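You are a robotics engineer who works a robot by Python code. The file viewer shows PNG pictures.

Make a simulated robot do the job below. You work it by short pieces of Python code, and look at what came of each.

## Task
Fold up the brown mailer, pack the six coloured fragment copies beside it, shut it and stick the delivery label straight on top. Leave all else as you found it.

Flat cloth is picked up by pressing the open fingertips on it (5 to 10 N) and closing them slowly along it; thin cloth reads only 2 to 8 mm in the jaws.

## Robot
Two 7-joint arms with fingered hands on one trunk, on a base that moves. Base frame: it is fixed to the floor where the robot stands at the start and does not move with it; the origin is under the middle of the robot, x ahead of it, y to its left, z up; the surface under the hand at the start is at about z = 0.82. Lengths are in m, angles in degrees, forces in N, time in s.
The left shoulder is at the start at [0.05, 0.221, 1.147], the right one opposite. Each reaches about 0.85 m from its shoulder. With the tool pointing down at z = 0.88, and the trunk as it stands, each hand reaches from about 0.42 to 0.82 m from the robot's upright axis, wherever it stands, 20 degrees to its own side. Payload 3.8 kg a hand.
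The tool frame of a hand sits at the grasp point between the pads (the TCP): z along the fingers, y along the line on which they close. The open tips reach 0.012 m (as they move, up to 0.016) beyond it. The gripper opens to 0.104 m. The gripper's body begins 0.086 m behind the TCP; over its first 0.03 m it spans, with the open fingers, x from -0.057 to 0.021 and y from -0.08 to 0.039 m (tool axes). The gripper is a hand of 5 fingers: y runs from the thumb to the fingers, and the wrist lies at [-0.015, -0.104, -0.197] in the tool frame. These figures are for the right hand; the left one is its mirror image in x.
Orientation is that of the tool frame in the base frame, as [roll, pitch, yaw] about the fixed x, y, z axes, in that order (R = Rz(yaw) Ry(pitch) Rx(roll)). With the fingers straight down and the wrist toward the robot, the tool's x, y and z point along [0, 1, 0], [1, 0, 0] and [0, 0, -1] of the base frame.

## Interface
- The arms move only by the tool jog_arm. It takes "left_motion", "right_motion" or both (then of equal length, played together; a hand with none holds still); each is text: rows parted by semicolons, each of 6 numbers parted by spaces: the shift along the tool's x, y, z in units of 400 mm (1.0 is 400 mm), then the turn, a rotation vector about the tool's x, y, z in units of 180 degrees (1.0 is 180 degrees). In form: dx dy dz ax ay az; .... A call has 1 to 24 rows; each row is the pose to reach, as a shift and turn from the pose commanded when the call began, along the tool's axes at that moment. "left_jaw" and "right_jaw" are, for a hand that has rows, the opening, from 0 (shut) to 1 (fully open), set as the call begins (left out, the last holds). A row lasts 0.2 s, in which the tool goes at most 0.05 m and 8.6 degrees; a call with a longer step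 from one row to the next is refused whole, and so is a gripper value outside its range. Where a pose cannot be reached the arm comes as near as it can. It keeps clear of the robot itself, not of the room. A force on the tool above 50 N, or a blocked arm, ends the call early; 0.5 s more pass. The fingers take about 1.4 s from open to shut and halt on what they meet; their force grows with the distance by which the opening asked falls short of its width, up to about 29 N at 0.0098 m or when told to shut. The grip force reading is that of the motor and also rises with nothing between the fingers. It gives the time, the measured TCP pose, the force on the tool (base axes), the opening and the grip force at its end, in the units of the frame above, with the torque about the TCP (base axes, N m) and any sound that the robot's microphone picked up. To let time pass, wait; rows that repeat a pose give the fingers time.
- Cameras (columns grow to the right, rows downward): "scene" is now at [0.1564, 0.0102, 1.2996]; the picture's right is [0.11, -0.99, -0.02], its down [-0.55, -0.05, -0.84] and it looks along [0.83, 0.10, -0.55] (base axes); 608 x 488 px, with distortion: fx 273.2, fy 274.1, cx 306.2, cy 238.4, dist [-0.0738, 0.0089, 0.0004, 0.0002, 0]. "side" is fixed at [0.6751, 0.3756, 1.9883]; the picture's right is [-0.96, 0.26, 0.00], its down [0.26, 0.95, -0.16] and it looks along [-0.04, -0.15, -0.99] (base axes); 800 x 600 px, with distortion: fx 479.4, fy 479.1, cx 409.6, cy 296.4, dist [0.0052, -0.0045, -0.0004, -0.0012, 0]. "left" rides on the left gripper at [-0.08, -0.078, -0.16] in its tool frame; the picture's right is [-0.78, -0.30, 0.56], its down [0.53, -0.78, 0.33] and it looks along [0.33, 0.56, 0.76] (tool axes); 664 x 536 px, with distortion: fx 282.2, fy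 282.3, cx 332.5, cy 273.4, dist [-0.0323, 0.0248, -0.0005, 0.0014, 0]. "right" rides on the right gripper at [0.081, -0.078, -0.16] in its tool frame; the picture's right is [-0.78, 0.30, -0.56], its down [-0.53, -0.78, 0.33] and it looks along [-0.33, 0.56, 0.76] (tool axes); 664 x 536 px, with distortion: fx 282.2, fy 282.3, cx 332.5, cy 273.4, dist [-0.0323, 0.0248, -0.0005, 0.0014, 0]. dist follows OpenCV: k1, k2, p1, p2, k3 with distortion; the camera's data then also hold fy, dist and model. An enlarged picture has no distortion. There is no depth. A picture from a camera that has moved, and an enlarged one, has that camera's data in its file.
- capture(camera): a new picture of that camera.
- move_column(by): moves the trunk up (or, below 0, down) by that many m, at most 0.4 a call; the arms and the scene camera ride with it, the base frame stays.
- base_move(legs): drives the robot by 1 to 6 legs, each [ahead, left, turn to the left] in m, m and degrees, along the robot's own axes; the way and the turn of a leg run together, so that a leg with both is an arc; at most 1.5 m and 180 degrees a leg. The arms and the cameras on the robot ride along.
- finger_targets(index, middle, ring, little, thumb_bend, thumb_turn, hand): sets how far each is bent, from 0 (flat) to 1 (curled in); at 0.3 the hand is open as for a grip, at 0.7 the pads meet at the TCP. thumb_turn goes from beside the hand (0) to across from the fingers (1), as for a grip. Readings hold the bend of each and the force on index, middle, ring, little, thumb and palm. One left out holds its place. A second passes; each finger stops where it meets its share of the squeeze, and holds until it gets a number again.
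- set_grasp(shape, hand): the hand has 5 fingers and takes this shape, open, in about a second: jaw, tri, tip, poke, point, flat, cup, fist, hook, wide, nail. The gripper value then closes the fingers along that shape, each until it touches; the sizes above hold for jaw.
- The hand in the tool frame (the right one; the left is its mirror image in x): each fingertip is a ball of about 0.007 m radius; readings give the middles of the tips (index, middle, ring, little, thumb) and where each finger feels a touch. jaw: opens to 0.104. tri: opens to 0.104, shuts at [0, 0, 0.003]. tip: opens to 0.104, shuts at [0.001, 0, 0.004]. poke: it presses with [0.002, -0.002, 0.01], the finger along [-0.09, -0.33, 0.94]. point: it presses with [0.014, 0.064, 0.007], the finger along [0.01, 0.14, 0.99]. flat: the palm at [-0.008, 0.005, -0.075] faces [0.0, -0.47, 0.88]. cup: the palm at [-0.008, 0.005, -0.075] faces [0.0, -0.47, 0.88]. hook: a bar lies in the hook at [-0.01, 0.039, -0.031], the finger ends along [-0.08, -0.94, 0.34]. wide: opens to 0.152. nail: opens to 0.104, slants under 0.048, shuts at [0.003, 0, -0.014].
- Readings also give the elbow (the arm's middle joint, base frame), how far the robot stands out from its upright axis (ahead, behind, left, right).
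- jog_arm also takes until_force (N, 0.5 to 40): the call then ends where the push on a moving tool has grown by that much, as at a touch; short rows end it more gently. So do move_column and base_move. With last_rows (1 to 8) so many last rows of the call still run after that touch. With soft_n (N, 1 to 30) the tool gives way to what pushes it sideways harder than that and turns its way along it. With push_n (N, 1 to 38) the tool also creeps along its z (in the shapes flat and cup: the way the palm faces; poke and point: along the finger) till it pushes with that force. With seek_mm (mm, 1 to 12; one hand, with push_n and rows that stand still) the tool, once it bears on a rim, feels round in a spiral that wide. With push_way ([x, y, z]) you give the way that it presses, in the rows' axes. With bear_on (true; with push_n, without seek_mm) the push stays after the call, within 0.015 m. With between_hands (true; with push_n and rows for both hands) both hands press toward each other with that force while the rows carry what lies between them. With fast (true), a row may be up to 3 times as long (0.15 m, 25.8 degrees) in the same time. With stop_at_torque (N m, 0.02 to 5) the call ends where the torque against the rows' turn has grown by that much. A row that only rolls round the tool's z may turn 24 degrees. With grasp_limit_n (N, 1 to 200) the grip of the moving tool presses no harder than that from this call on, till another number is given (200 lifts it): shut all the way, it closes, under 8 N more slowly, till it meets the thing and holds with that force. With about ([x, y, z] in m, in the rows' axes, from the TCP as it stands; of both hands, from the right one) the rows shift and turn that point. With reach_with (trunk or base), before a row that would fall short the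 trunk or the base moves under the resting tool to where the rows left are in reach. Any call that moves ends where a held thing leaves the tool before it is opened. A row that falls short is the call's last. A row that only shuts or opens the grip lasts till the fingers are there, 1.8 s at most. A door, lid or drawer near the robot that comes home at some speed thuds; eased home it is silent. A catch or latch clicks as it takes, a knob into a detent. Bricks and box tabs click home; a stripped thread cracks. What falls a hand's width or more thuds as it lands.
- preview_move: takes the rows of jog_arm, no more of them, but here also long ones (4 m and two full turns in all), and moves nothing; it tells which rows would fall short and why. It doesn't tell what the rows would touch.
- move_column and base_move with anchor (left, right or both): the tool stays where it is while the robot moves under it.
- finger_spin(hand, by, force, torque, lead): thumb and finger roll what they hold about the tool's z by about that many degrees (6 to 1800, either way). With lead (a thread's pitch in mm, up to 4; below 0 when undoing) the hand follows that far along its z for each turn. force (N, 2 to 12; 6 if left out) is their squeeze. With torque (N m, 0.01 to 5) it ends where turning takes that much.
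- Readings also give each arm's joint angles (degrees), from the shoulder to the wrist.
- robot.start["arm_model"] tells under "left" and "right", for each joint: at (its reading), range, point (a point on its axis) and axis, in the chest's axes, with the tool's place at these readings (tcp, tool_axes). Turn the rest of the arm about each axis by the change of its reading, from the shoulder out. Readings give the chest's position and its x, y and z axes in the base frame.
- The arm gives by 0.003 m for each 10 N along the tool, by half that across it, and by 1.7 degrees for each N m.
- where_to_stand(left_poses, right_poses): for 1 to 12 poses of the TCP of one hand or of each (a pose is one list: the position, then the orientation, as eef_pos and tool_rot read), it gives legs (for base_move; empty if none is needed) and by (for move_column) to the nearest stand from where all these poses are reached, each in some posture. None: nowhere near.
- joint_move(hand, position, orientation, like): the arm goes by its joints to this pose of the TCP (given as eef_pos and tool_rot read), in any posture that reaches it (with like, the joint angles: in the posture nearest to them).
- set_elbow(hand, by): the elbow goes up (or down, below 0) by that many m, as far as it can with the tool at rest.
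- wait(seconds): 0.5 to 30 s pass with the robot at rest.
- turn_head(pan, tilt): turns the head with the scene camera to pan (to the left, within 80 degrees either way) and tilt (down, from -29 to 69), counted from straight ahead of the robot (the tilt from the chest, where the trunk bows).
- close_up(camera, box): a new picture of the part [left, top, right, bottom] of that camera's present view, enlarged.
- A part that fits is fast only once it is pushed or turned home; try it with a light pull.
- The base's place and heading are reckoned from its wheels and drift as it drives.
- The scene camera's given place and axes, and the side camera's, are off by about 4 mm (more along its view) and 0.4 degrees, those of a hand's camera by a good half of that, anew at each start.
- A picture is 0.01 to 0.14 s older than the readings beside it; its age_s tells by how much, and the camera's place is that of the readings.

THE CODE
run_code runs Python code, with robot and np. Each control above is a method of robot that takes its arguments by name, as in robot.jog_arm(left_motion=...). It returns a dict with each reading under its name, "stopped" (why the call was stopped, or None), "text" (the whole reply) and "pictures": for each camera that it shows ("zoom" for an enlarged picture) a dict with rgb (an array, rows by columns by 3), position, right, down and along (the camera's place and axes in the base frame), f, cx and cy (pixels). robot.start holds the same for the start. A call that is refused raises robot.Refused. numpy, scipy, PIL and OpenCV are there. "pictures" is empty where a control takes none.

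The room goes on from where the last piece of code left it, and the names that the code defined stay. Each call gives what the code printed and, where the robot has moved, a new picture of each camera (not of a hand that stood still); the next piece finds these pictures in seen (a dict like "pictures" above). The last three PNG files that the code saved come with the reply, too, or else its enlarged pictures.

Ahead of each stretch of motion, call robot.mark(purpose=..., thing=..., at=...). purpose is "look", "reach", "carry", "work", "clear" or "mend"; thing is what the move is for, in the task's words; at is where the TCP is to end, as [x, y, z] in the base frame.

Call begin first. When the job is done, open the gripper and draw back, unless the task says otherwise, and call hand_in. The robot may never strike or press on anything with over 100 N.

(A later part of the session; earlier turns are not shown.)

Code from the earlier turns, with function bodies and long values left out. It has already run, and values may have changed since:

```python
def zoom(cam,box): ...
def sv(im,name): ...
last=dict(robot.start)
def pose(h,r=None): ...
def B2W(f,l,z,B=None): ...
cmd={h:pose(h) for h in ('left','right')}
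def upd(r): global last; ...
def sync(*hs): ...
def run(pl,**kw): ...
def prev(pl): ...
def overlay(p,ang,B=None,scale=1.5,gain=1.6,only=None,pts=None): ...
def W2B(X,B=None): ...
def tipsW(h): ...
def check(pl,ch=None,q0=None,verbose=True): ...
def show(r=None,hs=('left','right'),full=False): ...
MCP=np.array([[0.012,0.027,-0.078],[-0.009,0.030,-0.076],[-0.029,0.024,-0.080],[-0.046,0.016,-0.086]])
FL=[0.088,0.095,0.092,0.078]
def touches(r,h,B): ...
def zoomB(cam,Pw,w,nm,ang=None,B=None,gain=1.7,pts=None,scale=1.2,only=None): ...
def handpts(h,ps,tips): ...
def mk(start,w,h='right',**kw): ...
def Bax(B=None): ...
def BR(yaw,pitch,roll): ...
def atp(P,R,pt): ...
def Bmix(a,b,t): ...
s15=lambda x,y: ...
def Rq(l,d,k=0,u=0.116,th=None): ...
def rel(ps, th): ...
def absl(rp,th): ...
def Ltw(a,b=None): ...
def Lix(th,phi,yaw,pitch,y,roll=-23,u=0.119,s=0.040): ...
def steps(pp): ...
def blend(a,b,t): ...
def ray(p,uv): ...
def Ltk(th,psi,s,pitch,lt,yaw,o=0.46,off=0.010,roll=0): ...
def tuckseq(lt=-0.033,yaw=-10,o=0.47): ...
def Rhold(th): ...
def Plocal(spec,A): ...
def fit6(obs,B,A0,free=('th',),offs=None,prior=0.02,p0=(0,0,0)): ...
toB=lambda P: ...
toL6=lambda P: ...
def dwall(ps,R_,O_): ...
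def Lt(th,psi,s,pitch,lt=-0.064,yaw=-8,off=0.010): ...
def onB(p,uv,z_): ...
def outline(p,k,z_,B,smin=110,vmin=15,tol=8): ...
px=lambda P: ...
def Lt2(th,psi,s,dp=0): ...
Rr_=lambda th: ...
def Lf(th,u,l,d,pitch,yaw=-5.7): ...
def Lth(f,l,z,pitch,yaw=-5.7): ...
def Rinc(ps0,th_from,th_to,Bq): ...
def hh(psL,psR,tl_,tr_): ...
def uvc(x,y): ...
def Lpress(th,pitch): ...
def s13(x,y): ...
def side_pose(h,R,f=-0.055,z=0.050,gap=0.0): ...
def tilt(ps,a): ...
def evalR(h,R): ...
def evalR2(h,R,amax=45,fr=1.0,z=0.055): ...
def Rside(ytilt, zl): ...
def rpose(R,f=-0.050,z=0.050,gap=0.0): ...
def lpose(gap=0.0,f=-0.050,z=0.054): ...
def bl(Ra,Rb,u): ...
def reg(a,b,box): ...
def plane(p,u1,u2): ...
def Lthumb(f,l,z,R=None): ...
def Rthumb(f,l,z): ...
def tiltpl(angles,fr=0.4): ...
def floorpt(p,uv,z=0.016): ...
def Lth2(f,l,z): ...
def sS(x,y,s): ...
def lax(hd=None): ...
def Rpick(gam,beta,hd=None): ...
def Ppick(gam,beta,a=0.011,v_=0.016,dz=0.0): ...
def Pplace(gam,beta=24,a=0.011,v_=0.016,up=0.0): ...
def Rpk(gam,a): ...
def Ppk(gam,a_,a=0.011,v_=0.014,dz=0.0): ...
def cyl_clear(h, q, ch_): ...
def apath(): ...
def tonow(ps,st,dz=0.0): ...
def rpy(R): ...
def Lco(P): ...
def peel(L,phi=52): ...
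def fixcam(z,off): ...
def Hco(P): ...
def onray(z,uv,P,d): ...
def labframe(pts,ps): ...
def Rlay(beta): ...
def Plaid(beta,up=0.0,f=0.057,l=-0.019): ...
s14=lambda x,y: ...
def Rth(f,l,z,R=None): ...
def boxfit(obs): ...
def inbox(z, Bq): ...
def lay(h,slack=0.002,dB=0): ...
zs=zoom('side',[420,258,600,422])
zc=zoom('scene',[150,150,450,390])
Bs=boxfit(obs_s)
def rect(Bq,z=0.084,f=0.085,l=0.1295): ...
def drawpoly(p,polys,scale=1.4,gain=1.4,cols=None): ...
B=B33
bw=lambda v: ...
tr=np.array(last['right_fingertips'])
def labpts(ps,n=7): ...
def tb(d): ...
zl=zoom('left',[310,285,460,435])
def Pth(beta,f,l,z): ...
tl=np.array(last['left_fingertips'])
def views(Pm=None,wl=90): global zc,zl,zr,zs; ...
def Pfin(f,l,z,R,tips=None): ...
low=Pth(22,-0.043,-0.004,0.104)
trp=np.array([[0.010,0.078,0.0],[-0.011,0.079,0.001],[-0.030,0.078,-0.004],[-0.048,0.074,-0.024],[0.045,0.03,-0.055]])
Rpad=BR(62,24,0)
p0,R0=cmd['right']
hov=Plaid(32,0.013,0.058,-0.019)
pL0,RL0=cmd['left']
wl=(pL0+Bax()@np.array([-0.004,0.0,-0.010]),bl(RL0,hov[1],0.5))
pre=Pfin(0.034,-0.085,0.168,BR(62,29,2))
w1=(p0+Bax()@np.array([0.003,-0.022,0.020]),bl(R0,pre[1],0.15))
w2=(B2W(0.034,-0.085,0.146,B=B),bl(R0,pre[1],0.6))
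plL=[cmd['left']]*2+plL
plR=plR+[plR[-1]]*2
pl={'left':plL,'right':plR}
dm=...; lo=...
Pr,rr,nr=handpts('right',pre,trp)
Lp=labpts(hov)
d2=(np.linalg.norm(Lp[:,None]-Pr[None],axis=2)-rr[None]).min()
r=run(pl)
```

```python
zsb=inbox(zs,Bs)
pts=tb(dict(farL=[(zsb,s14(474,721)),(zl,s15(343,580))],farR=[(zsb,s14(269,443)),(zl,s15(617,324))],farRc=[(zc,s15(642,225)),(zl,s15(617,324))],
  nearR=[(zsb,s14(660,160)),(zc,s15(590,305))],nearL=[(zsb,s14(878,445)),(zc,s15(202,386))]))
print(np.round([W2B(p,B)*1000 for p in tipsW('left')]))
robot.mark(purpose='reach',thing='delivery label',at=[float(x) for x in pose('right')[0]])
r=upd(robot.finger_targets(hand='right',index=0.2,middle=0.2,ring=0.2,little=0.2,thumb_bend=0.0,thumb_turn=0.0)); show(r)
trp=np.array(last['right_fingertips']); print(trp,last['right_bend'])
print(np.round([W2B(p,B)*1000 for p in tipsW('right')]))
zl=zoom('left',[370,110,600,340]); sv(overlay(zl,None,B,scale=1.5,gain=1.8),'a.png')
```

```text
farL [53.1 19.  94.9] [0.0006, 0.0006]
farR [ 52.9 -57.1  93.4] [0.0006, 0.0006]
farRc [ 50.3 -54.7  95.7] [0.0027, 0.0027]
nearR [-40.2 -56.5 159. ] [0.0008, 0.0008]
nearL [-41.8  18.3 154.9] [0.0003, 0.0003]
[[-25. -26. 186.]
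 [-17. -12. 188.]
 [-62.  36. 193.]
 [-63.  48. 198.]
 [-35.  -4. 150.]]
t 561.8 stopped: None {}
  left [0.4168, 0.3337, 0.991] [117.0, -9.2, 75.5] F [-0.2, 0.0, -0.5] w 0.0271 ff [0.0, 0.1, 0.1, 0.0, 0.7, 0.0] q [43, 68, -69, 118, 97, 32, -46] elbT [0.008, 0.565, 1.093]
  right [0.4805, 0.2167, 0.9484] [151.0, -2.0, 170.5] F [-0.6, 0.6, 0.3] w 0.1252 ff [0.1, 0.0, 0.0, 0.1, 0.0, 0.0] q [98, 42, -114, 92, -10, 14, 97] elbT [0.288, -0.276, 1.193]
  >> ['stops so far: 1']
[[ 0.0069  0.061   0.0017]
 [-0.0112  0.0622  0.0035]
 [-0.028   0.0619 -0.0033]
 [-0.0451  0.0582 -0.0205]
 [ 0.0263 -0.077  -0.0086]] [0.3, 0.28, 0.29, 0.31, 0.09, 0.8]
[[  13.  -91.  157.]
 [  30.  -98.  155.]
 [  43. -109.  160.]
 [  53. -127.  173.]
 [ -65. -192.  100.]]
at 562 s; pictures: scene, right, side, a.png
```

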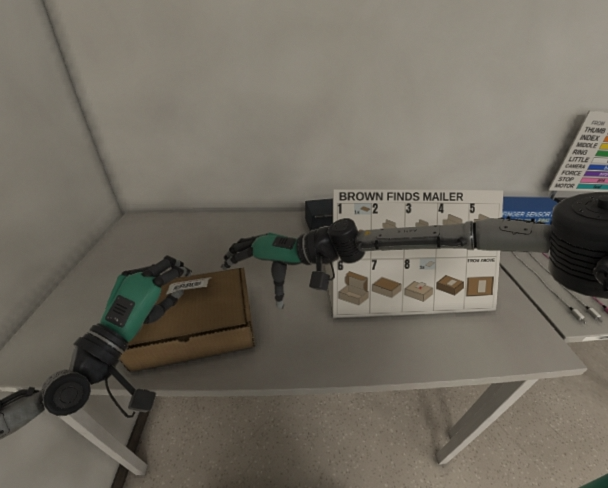

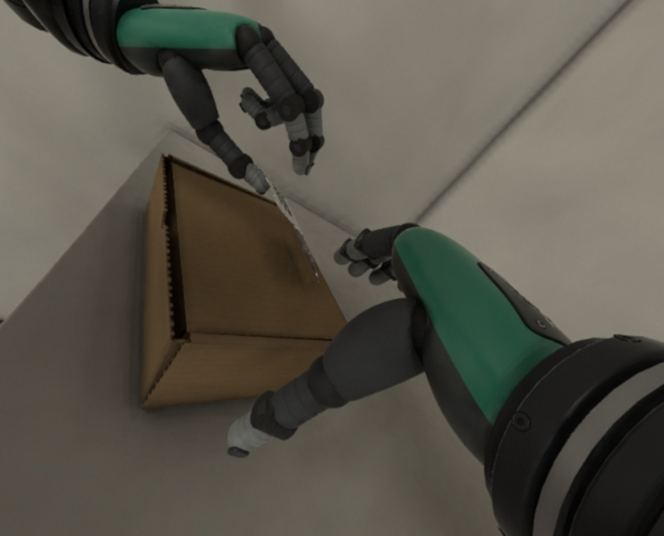

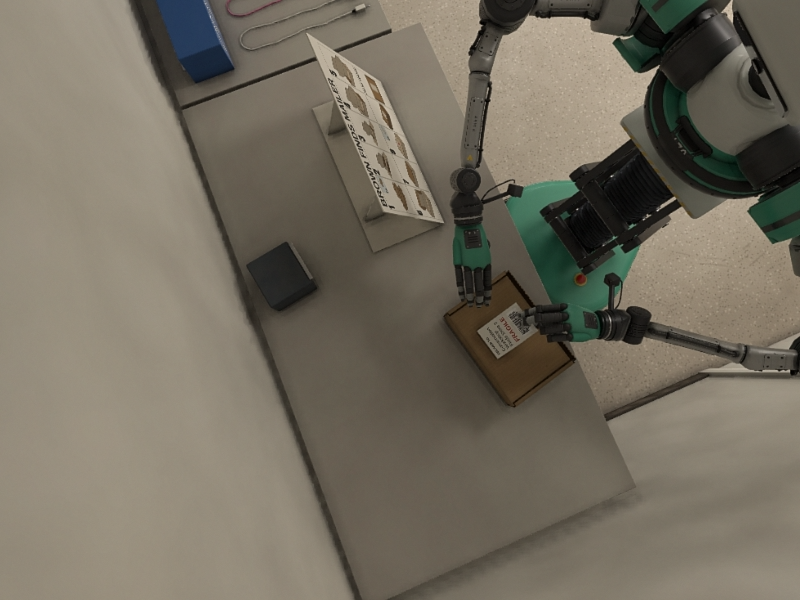

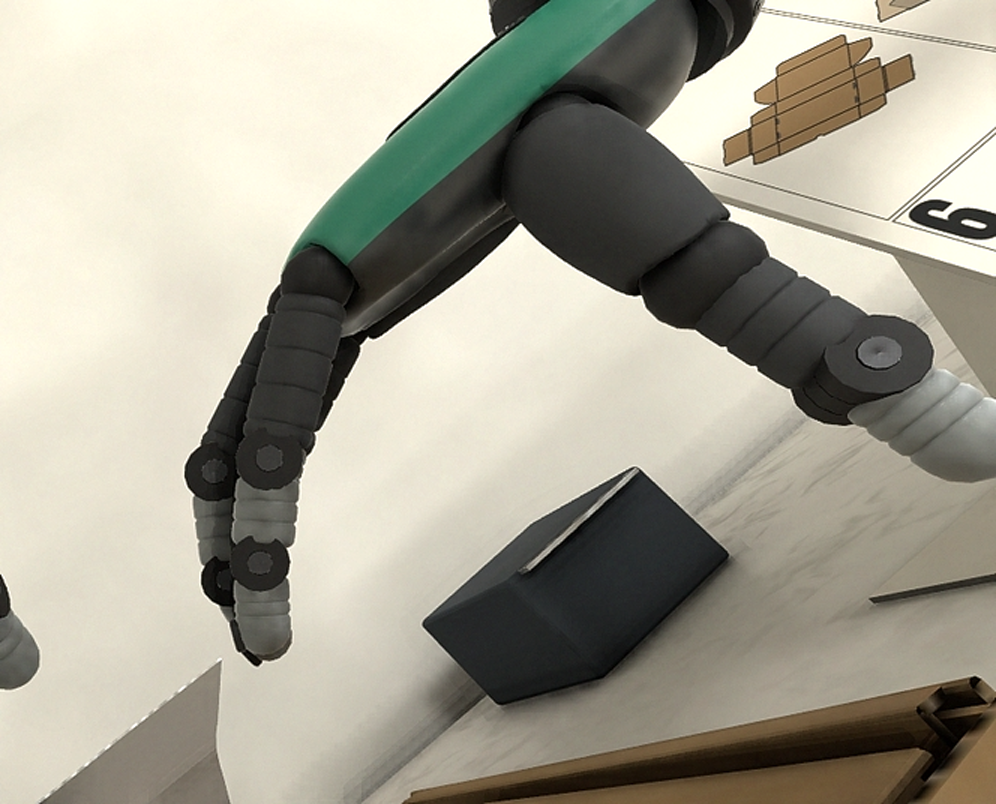

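```python
th0=W2B(cmd['left'][0]+cmd['left'][1]@tl[4],B); thm=W2B(tipsW('left')[4],B); off=th0-thm; print('cmd-meas',np.round(off*1000,1))
def Pt(beta,f,l,z): return Pth(beta,f+off[0],l+off[1],z+off[2])
wps=[Pt(32,-0.031,-0.004,0.146),Pt(32,-0.0300,-0.004,0.139)]
for z in (0.130,0.121,0.112,0.104):
    wps.append(Pt(31,0.058-np.sqrt(0.1046**2-(z-0.083)**2),-0.004,z))
pl={'left':[wps[0],wps[1]]+mk(wps[1],wps[2:],h='left',n=7,smooth=False)}
P,rad,nm=handpts('left',pl['left'][-1],tl); Pb=np.array([W2B(p,B) for p in P]); m=Pb[:,0]>-0.094-rad; i=np.argmin(np.where(m,Pb[:,2]-rad,9)); print(nm[i],Pb[i,2]-rad[i])
print([np.round(W2B(p+R@tl[4],B)*1000,1).tolist() for p,R in pl['left']]); check(pl)
assert prev(pl).startswith('every row')
robot.mark(purpose='carry',thing='delivery label',at=[float(x) for x in pl['left'][-1][0]])
r=run(pl); show(r); touches(r,'left',B)
trp=np.array(last['right_fingertips']); print(trp,last['right_bend'])
print(np.round([W2B(p,B)*1000 for p in tipsW('left')]))
views(B2W(0.0,-0.019,0.095,B=B),110)
zr=zoomB('right',B2W(0.0,-0.019,0.095,B=B),80,'b.png',None,B,gain=1.8,scale=1.5)
```

```text
cmd-meas [-0.7 -1.1 -2.5]
thumb 0.08928567001685452
[[-31.7, -5.1, 143.5], [-30.7, -5.1, 136.5], [-32.3, -5.1, 133.8], [-35.6, -5.1, 128.4], [-38.3, -5.1, 122.7], [-40.7, -5.1, 116.8], [-42.8, -5.1, 110.7], [-44.4, -5.1, 104.6], [-45.2, -5.1, 101.5]]
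9 rows {'ik_left': (-0.0, 8, 0.0), 'lim_left': (26.839, 0), 'wall': (0.128, 0, 'left', 'elbow'), 'backwall': (0.443, 8, 'right', 'f3'), 'card': (0.093, 8, 'right', 'wrist'), 'table': (0.086, 8, 'left', 'j6'), 'hands': (0.061, 2, 'f0', 'f0')} {'left': [39, 65, -73, 113, 87, 37, -41]}
t 564.2 stopped: None {}
  left [0.4086, 0.3301, 0.945] [116.1, -9.4, 75.7] F [0.4, -0.8, -0.5] w 0.0295 ff [0.1, 0.1, 0.0, 0.0, 0.6, 0.0] q [39, 64, -72, 113, 87, 37, -41] elbT [0.006, 0.557, 1.073]
  right [0.4805, 0.2167, 0.9484] [151.0, -2.0, 170.5] F [-0.2, 0.4, -0.1] w 0.1511 ff [0.0, 0.0, 0.0, 0.0, 0.1, 0.0] q [98, 42, -114, 92, -10, 14, 97] elbT [0.288, -0.276, 1.193]
  >> ['stops so far: 1']
  touch left 4 [-0.0423 -0.0025  0.1091] 0.6
[[ 0.0078  0.073  -0.005 ]
 [-0.0108  0.076  -0.0003]
 [-0.0296  0.0743 -0.0043]
 [-0.0464  0.0637 -0.0242]
 [ 0.0872 -0.0676 -0.0461]] [0.2, 0.2, 0.2, 0.21, 0.0, 0.33]
[[-34. -27. 140.]
 [-26. -12. 142.]
 [-72.  35. 147.]
 [-72.  48. 151.]
 [-44.  -4. 104.]]
at 564 s; pictures: scene, right, left, side, a.png, c.png, b.png
```

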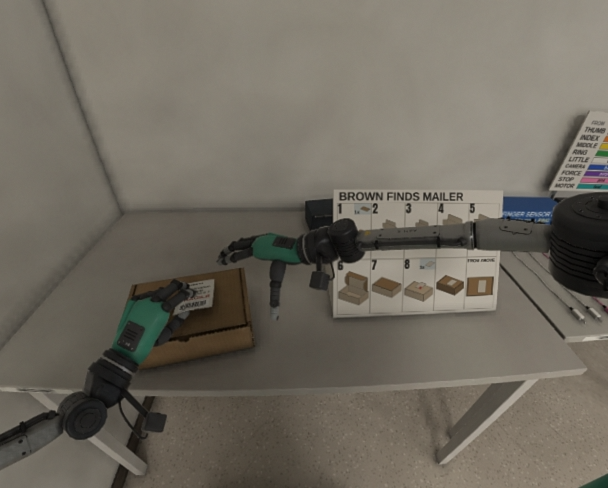

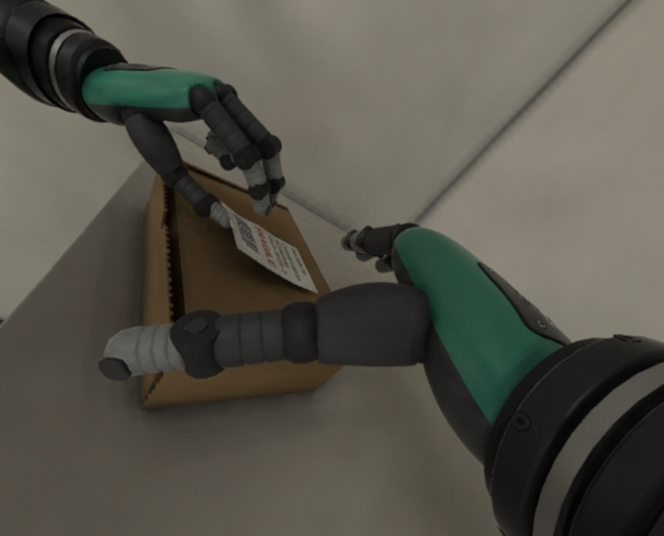

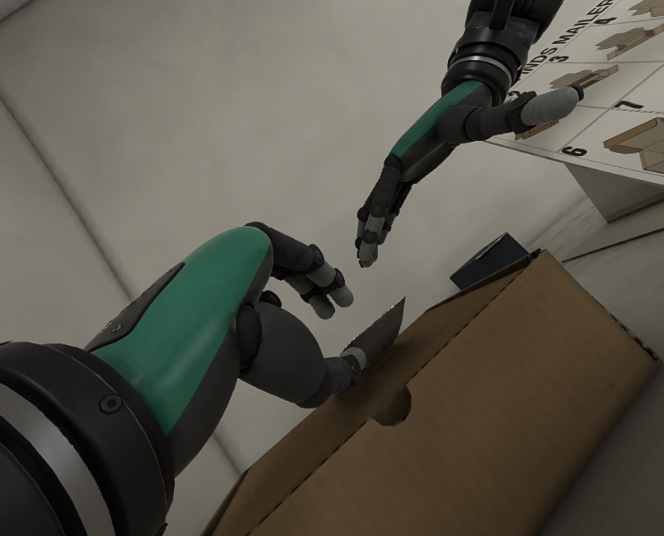

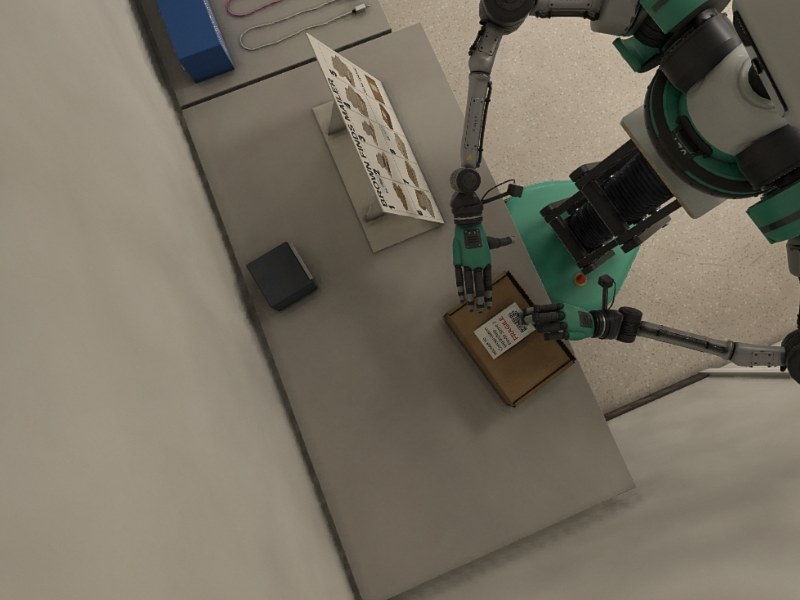

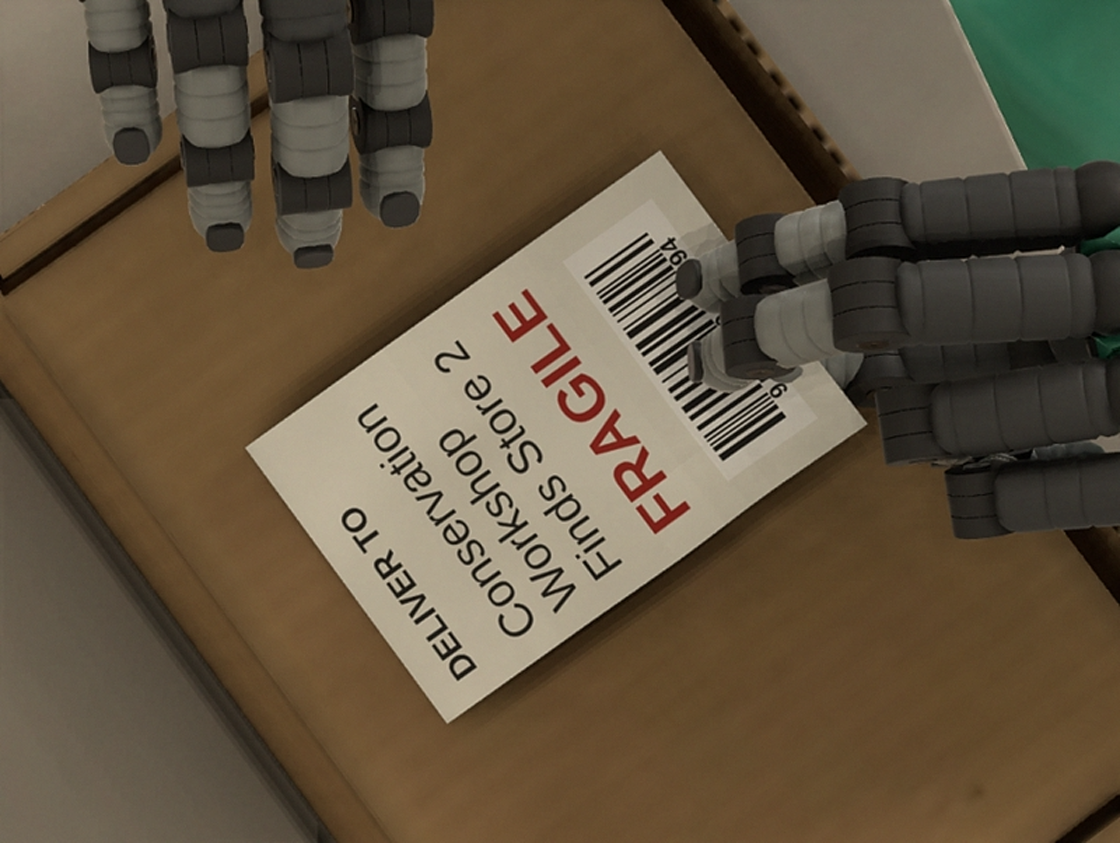

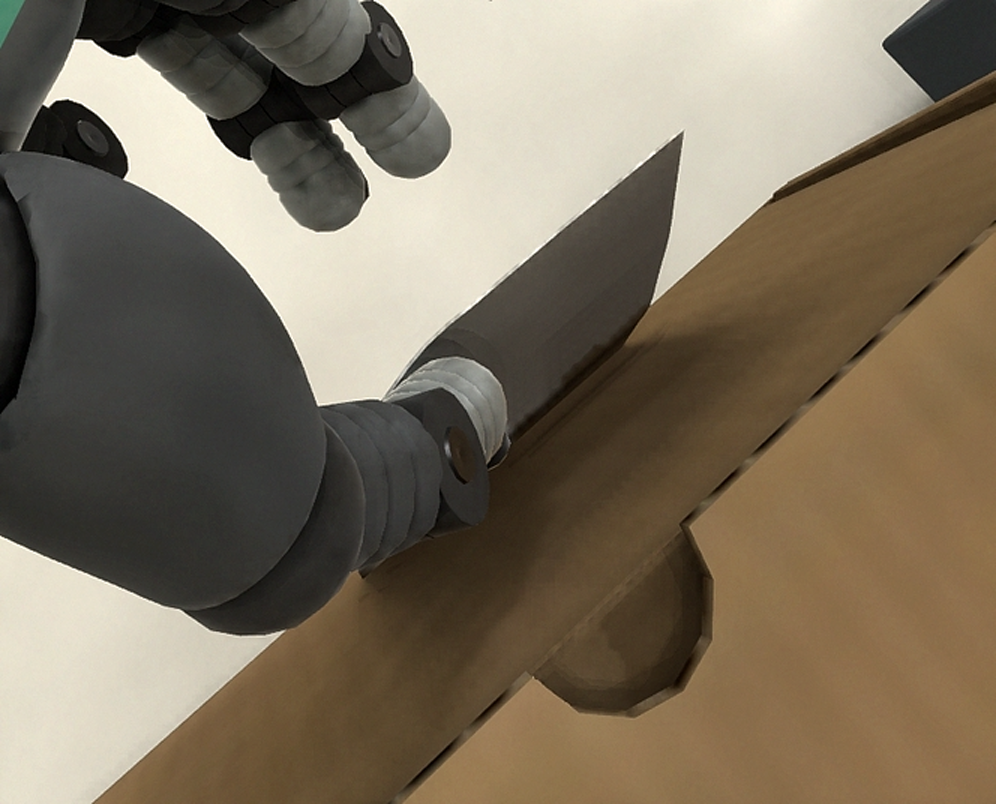

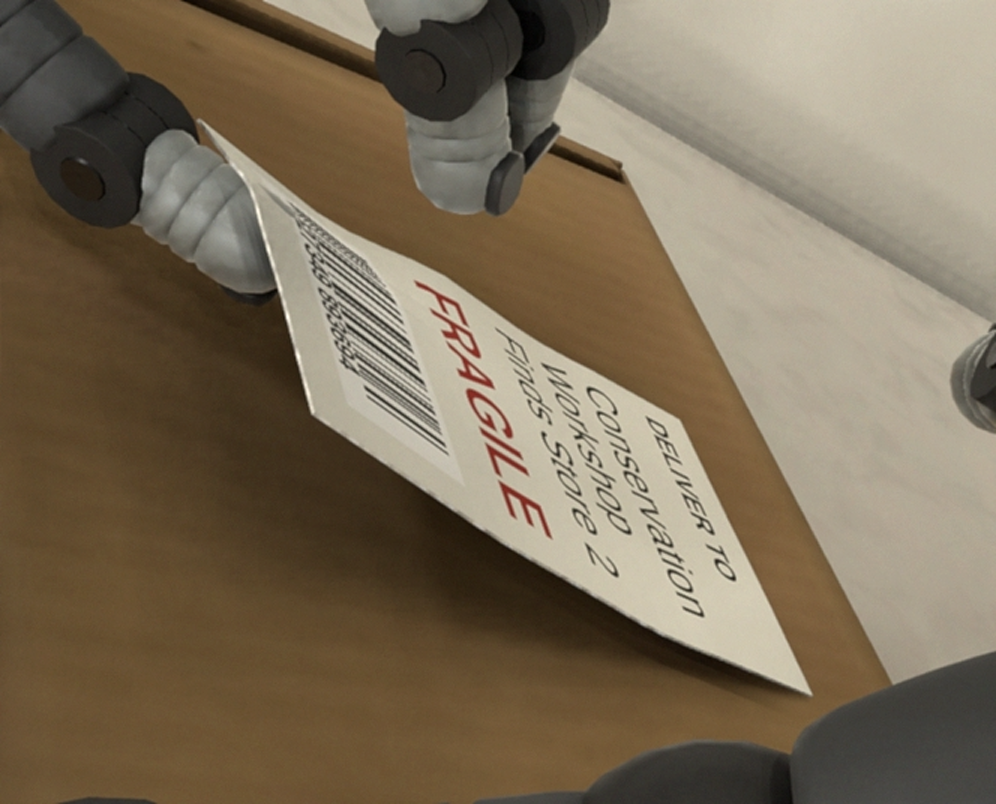

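```python
zsb=inbox(zs,Bs)
pts=tb(dict(farL=[(zsb,s14(448,723)),(zr,s15(680,419))],farR=[(zsb,s14(246,448)),(zr,s15(811,695))],
  nearR=[(zsb,s14(660,151)),(zr,s15(313,414)),(zl,s15(683,131))],nearL=[(zsb,s14(868,424)),(zr,s15(201,121))]))
q={k:W2B(v,B) for k,v in pts.items()}
for a,b in (('farR','farL'),('nearR','farR'),('nearL','farL')):
    d=q[b]-q[a]; print(a,b,round(np.degrees(np.arctan2(d[1],d[0])),1))
trp=np.array(last['right_fingertips'])
def handpts2(h,ps,tips):
    P,rad,nm=handpts(h,ps,tips); t,R=ps; m=np.array([1 if h=='right' else -1,1,1.])
    a=t+R@(np.array([0.008,-0.035,-0.098])*m); b=t+R@np.array(tips[4]); S=a+np.linspace(0,1,9)[:,None]*(b-a)
    k=(nm!='thumb')&(nm!='thenar')
    return np.vstack([P[k],S]),np.r_[rad[k],np.interp(np.linspace(0,1,9),[0,0.35,0.5,1],[0.017,0.017,0.011,0.008])],np.r_[nm[k],['thumb']*9]
def boxclr(h,ps,tips,skip=()):
    P,rad,nm=handpts2(h,ps,tips); Pb=np.array([W2B(p,B) for p in P])
    d=np.linalg.norm(np.c_[np.maximum(0,np.maximum(-0.094-Pb[:,0],Pb[:,0]-0.087)),np.maximum(0,np.abs(Pb[:,1])-0.131),np.maximum(0,Pb[:,2]-0.084)],axis=1)-rad
    return {str(n):int(round(d[nm==n].min()*1000)) for n in np.unique(nm) if n not in skip}
def hh2(a,b,tl_,tr_):
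    A,ra,na=handpts('left',a,tl_); Bq,rb,nb=handpts2('right',b,tr_)
    D=np.linalg.norm(A[:,None]-Bq[None],axis=2)-ra[:,None]-rb[None]; i,j=np.unravel_index(D.argmin(),D.shape); return int(D.min()*1000),str(na[i]),str(nb[j])
tl=np.array(last['left_fingertips'])
for yaw,pitch,roll in [(62,24,0),(58,20,0),(66,20,0)]:
    R=BR(yaw,pitch,roll)
    for z in (0.091,0.125):
        ps=Pfin(0.038,-0.010,z,R)
        print((yaw,pitch,roll,z),hh2(pose('left'),ps,tl,trp),np.round([W2B(ps[0]+R@t,B)*1000 for t in trp]).astype(int).tolist(),boxclr('right',ps,trp,('cam','stalk','wrist')))
```

```text
farL [59.7 17.7 82.5] [0.0005, 0.0005]
farR [ 59.5 -58.1  82.5] [0.0003, 0.0003]
nearR [-50.  -58.6 111. ] [0.0012, 0.0012, 0.0002]
nearL [-51.4  17.  105.9] [0.0015, 0.0015]
farR farL 89.9
nearR farR 0.2
nearL farL 0.4
(62, 24, 0, 0.091) (19, 'f0', 'f0') [[19, -5, 94], [38, -10, 91], [53, -22, 94], [60, -45, 108], [-119, -96, 74]] {'f0': 3, 'f1': 0, 'f2': 3, 'f3': 17, 'palm1': 47, 'palm2': 46, 'thumb': -1}
(62, 24, 0, 0.125) (20, 'f1', 'f0') [[19, -5, 128], [38, -10, 125], [53, -22, 128], [60, -45, 142], [-119, -96, 108]] {'f0': 37, 'f1': 34, 'f2': 37, 'f3': 51, 'palm1': 81, 'palm2': 80, 'thumb': 27}
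(58, 20, 0, 0.091) (14, 'f0', 'f0') [[20, -4, 94], [38, -10, 91], [52, -22, 94], [58, -46, 109], [-125, -86, 85]] {'f0': 3, 'f1': 0, 'f2': 3, 'f3': 18, 'palm1': 52, 'palm2': 53, 'thumb': 11}
(58, 20, 0, 0.125) (17, 'f1', 'f0') [[20, -4, 128], [38, -10, 125], [52, -22, 128], [58, -46, 143], [-125, -86, 119]] {'f0': 37, 'f1': 34, 'f2': 37, 'f3': 52, 'palm1': 86, 'palm2': 87, 'thumb': 39}
(66, 20, 0, 0.091) (22, 'f0', 'f0') [[19, -6, 94], [38, -10, 91], [54, -20, 94], [62, -43, 109], [-113, -108, 85]] {'f0': 3, 'f1': 0, 'f2': 3, 'f3': 18, 'palm1': 52, 'palm2': 53, 'thumb': 4}
(66, 20, 0, 0.125) (22, 'f1', 'f0') [[19, -6, 128], [38, -10, 125], [54, -20, 128], [62, -43, 143], [-113, -108, 119]] {'f0': 37, 'f1': 34, 'f2': 37, 'f3': 52, 'palm1': 86, 'palm2': 87, 'thumb': 32}
at 564 s; pictures: none, as the robot has not moved
```

```python
Rpad=BR(63,23,0)
hv=Pfin(0.040,-0.012,0.108,Rpad); mid=Pfin(0.040,-0.030,0.140,bl(cmd['right'][1],Rpad,0.7))
pl={'right':mk(cmd['right'],[mid,hv],h='right',n=8)}
for ps in pl['right']: print(hh2(pose('left'),ps,tl,trp),min(boxclr('right',ps,trp).items(),key=lambda x:x[1]),np.round(W2B(ps[0]+ps[1]@trp[1],B)*1000))
check(pl); assert prev(pl).startswith('every row')
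robot.mark(purpose='reach',thing='delivery label',at=[float(x) for x in hv[0]])
r=run(pl); show(r)
trp=np.array(last['right_fingertips']); print(trp,last['right_bend'])
print(np.round([W2B(p,B)*1000 for p in tipsW('right')]))
ps=Pfin(0.040,-0.012,0.088,Rpad); print(hh2(pose('left'),ps,tl,trp),boxclr('right',ps,trp))
```

```text
(62, 'f0', 'f0') ('thumb', 65) [ 33. -81. 167.]
(52, 'f1', 'f0') ('thumb', 57) [ 36. -67. 163.]
(45, 'f1', 'f0') ('thumb', 50) [ 38. -54. 157.]
(39, 'f1', 'f0') ('thumb', 43) [ 39. -41. 149.]
(33, 'f1', 'f0') ('thumb', 36) [ 40. -30. 140.]
(29, 'f1', 'f0') ('thumb', 27) [ 40. -21. 128.]
(24, 'f1', 'f0') ('thumb', 18) [ 40. -14. 115.]
(22, 'f1', 'f0') ('thumb', 13) [ 40. -12. 108.]
8 rows {'ik_right': (-0.0, 7, 0.0), 'lim_right': (27.468, 7), 'wall': (0.134, 0, 'left', 'elbow'), 'backwall': (0.443, 0, 'right', 'f3'), 'card': (0.094, 7, 'right', 'j6'), 'table': (0.115, 7, 'right', 'thenar'), 'hands': (0.023, 7, 'f1', 'f0')} {'right': [98, 25, -120, 83, -10, 8, 101]}
t 566.2 stopped: None {}
  left [0.4086, 0.3304, 0.945] [116.1, -9.4, 75.7] F [0.1, 0.1, 0.3] w 0.0274 ff [0.0, 0.0, 0.1, 0.1, 0.5, 0.0] q [39, 64, -72, 113, 87, 37, -41] elbT [0.006, 0.557, 1.073]
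  right [0.4638, 0.2876, 0.8941] [157.0, 0.0, 171.3] F [0.0, -0.5, -1.1] w 0.1606 ff [0.0, 0.0, 0.0, 0.0, 0.0, 0.1] q [97, 25, -119, 82, -9, 8, 100] elbT [0.314, -0.196, 1.19]
  >> ['stops so far: 1']
[[ 0.0078  0.073  -0.005 ]
 [-0.0108  0.076  -0.0003]
 [-0.0296  0.0743 -0.0043]
 [-0.0464  0.0637 -0.0242]
 [ 0.1083 -0.0446 -0.089 ]] [0.2, 0.2, 0.2, 0.19, 0.06, 0.01]
[[  22.   -7.  107.]
 [  41.  -12.  104.]
 [  56.  -23.  107.]
 [  63.  -47.  121.]
 [-131.  -87.  139.]]
(23, 'f0', 'f0') {'cam': 91, 'f0': 0, 'f1': -3, 'f2': 0, 'f3': 14, 'palm1': 45, 'palm2': 45, 'stalk': 102, 'thumb': 30, 'wrist': 52}
at 566 s; pictures: scene, right, side
```

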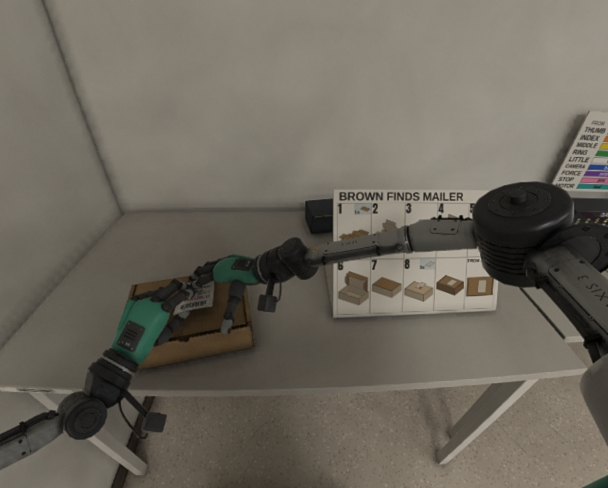

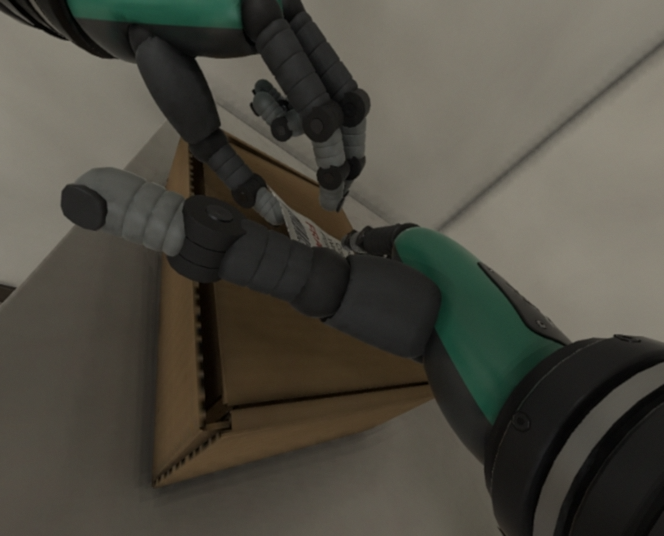

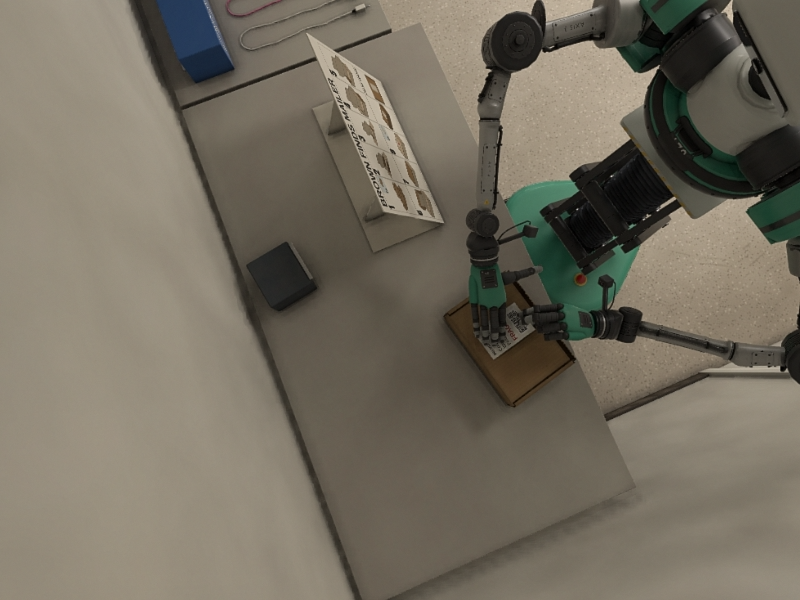

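```python
sync('right'); p,R=cmd['right']
robot.mark(purpose='work',thing='delivery label',at=[float(x) for x in p-[0,0,0.015]])
pl={'right':[(p-np.array([0,0,d]),R) for d in (0.005,0.010,0.014,0.018,0.021)]}
r=run(pl,until_force=2.0); show(r,hs=('right',)); print(np.round([W2B(p,B)*1000 for p in tipsW('right')],1))
sync('right'); p,R=cmd['right']; way=[float(x) for x in R.T@np.array([0,0,-1.])]
r=run({'right':[(p,R)]*6},push_n=9,push_way=way,bear_on=True); show(r); touches(r,'right',B); touches(r,'left',B)
print(np.round([W2B(p,B)*1000 for p in tipsW('right')],1),last['right_bend'])
views(B2W(0.0,-0.019,0.095,B=B),110)
```

```text
t 567.8 stopped: stopped in row 5 (right hand): the force on the tool changed by as much as was asked; the commanded pose now lies on the row's line, as far along as the tool got {}
  right [0.464, 0.2898, 0.8801] [156.7, 0.2, 171.3] F [-0.8, 0.5, 1.9] w 0.1614 ff [0.2, 2.1, 0.0, 0.1, 0.0, 0.1] q [94, 24, -118, 81, -10, 8, 98] elbT [0.314, -0.192, 1.176]
  >> ['stops so far: 1', "stopped in row 5 (right hand): the force on the tool changed by as much as was asked; the commanded pose now lies on the row's line, as far along as the tool got"]
[[  22.8   -6.4   91.3]
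 [  42.4  -10.9   88.9]
 [  57.1  -21.4   93.5]
 [  64.   -44.7  107.7]
 [-130.1  -86.6  123.7]]
t 569.5 stopped: None {}
  left [0.4077, 0.3293, 0.9451] [116.1, -9.4, 75.6] F [0.1, -0.1, -0.2] w 0.0258 ff [0.0, 0.0, 0.0, 0.1, 0.0, 0.0] q [39, 64, -72, 113, 87, 37, -41] elbT [0.006, 0.557, 1.073]
  right [0.4647, 0.2877, 0.876] [155.8, 0.2, 171.3] F [-1.2, -1.3, 5.9] w 0.162 ff [0.1, 6.5, 0.1, 0.1, 0.0, 0.0] q [92, 25, -116, 80, -10, 8, 97] elbT [0.311, -0.197, 1.164]
  >> ['stops so far: 1']
  touch right 1 [ 0.0429 -0.011   0.0834] 6.5
[[  23.4   -7.8   89.9]
 [  43.1  -10.6   87.7]
 [  56.9  -24.    90.5]
 [  63.6  -47.6  104.3]
 [-130.5  -89.7  118.4]] [0.21, 0.19, 0.2, 0.19, 0.0, 0.05]
at 570 s; pictures: scene, right, side, a.png, b.png, c.png
```

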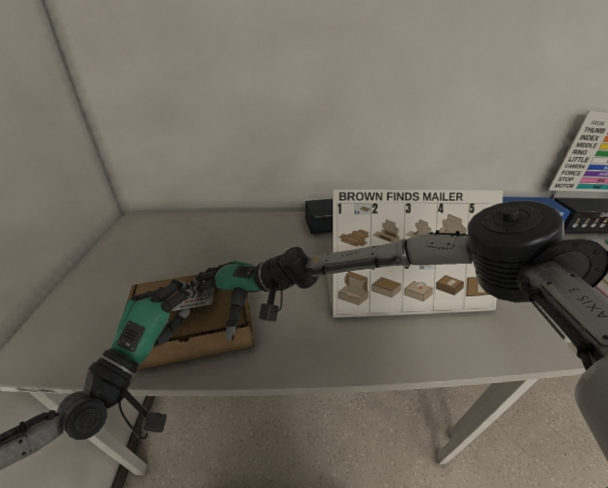

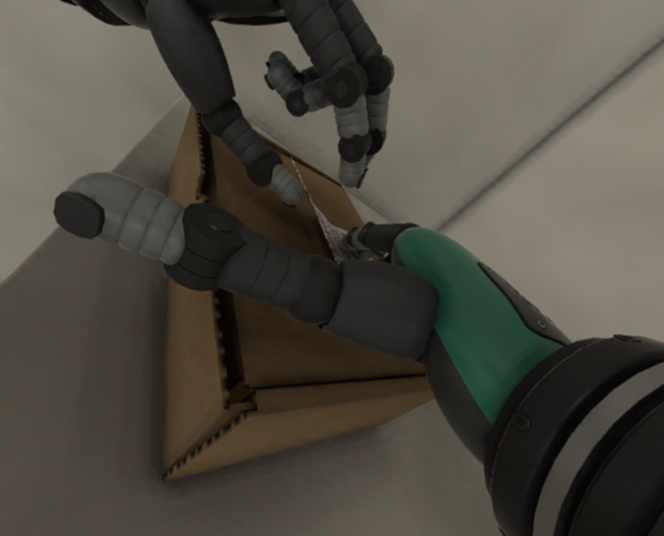

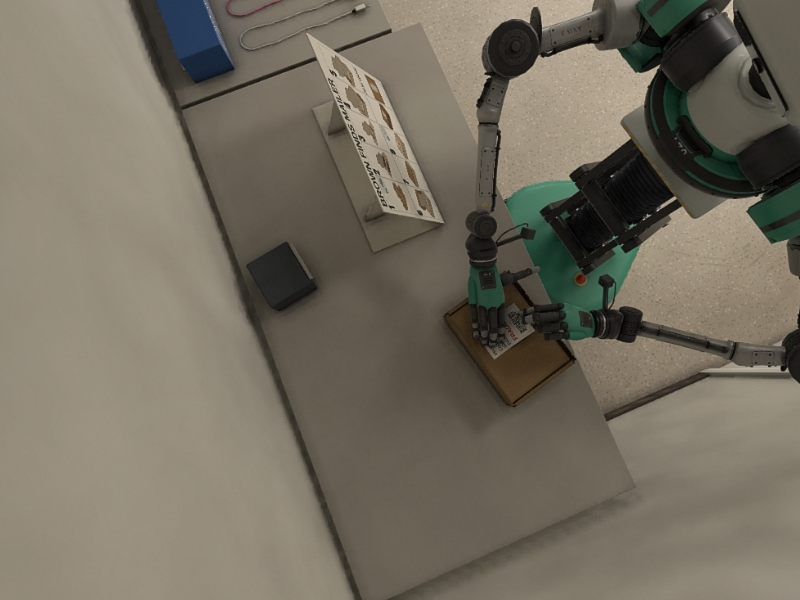

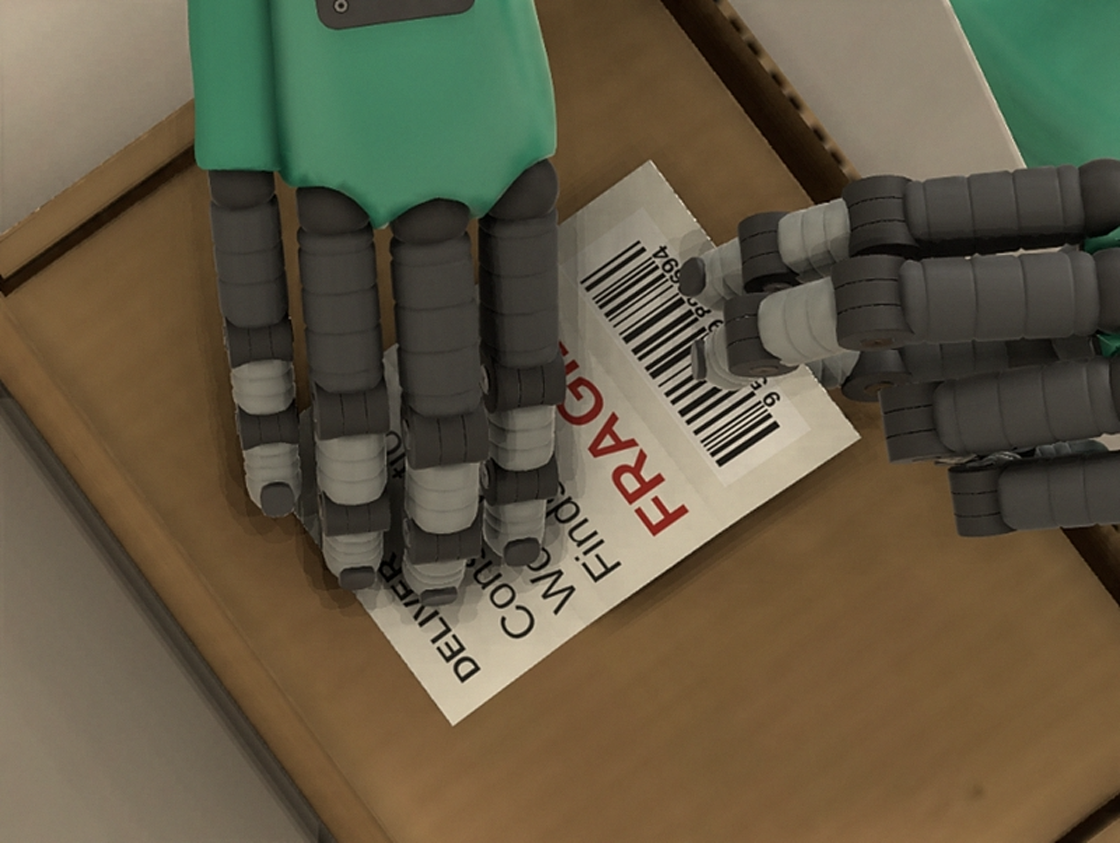

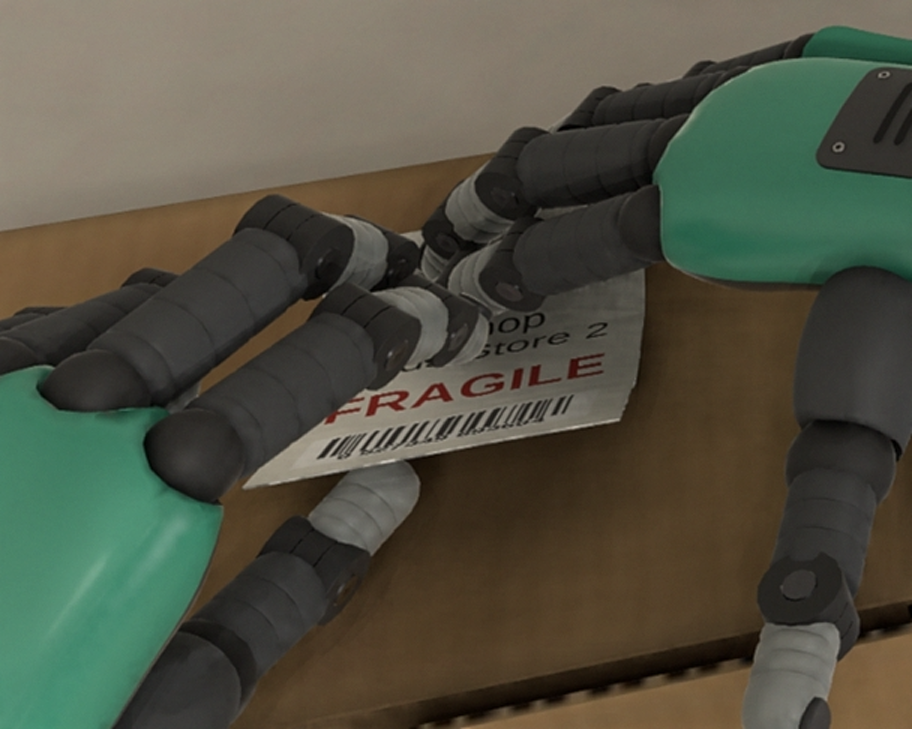

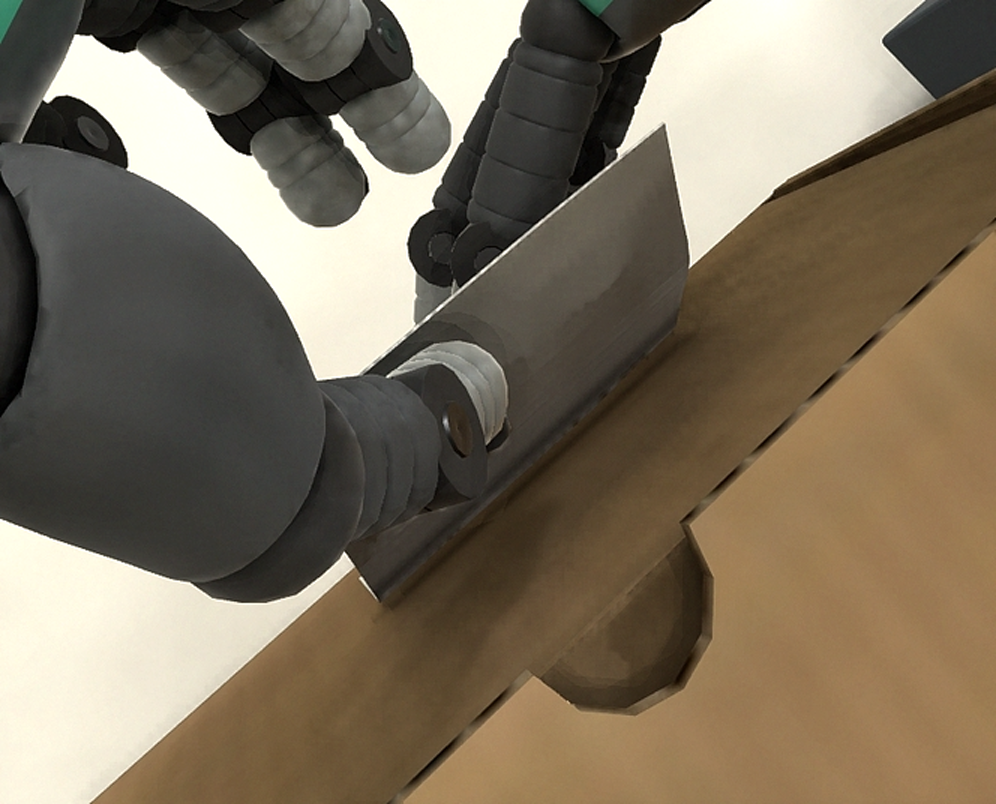

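```python
sync('left'); p,R=cmd['left']; Fv=Bax()[:,0]
pl={'left':[(p-Fv*d+np.array([0,0,0.0005*i]),R) for i,d in enumerate((0.004,0.009,0.014,0.019,0.024,0.029))]}
assert prev(pl).startswith('every row')
robot.mark(purpose='clear',thing='delivery label',at=[float(x) for x in pl['left'][-1][0]])
r=run(pl,until_force=2.5); show(r); touches(r,'right',B); touches(r,'left',B)
print(np.round([W2B(p,B)*1000 for p in tipsW('right')],1))
print(np.round([W2B(p,B)*1000 for p in tipsW('left')],1))
views(B2W(0.0,-0.019,0.095,B=B),110)
```

```text
t 572.0 stopped: None {}
  left [0.3813, 0.3209, 0.9458] [116.2, -9.5, 75.7] F [-1.0, -0.7, 1.3] w 0.0251 ff [0.1, 0.1, 0.1, 0.0, 0.0, 0.0] q [36, 68, -72, 118, 88, 39, -44] elbT [-0.007, 0.565, 1.082]
  right [0.4646, 0.288, 0.875] [155.8, 0.3, 171.4] F [-0.2, -0.8, 8.4] w 0.1622 ff [0.3, 7.9, 0.3, 0.0, 0.0, 0.0] q [91, 25, -116, 80, -10, 8, 96] elbT [0.312, -0.197, 1.164]
  >> ['stops so far: 1']
  touch right 0 [ 0.0229 -0.0067  0.0826] 0.3
  touch right 1 [ 0.042  -0.0116  0.0828] 7.9
[[  23.5   -6.6   89.1]
 [  42.2  -10.5   87.2]
 [  56.7  -23.6   89.5]
 [  63.5  -47.1  103.4]
 [-130.6  -89.6  117.2]]
[[ -63.2  -26.9  140.6]
 [ -55.1  -12.4  143. ]
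 [-100.5   35.   147.4]
 [-100.7   47.7  151.8]
 [ -71.7   -5.   106.6]]
at 572 s; pictures: scene, left, side, a.png, b.png, c.png
```

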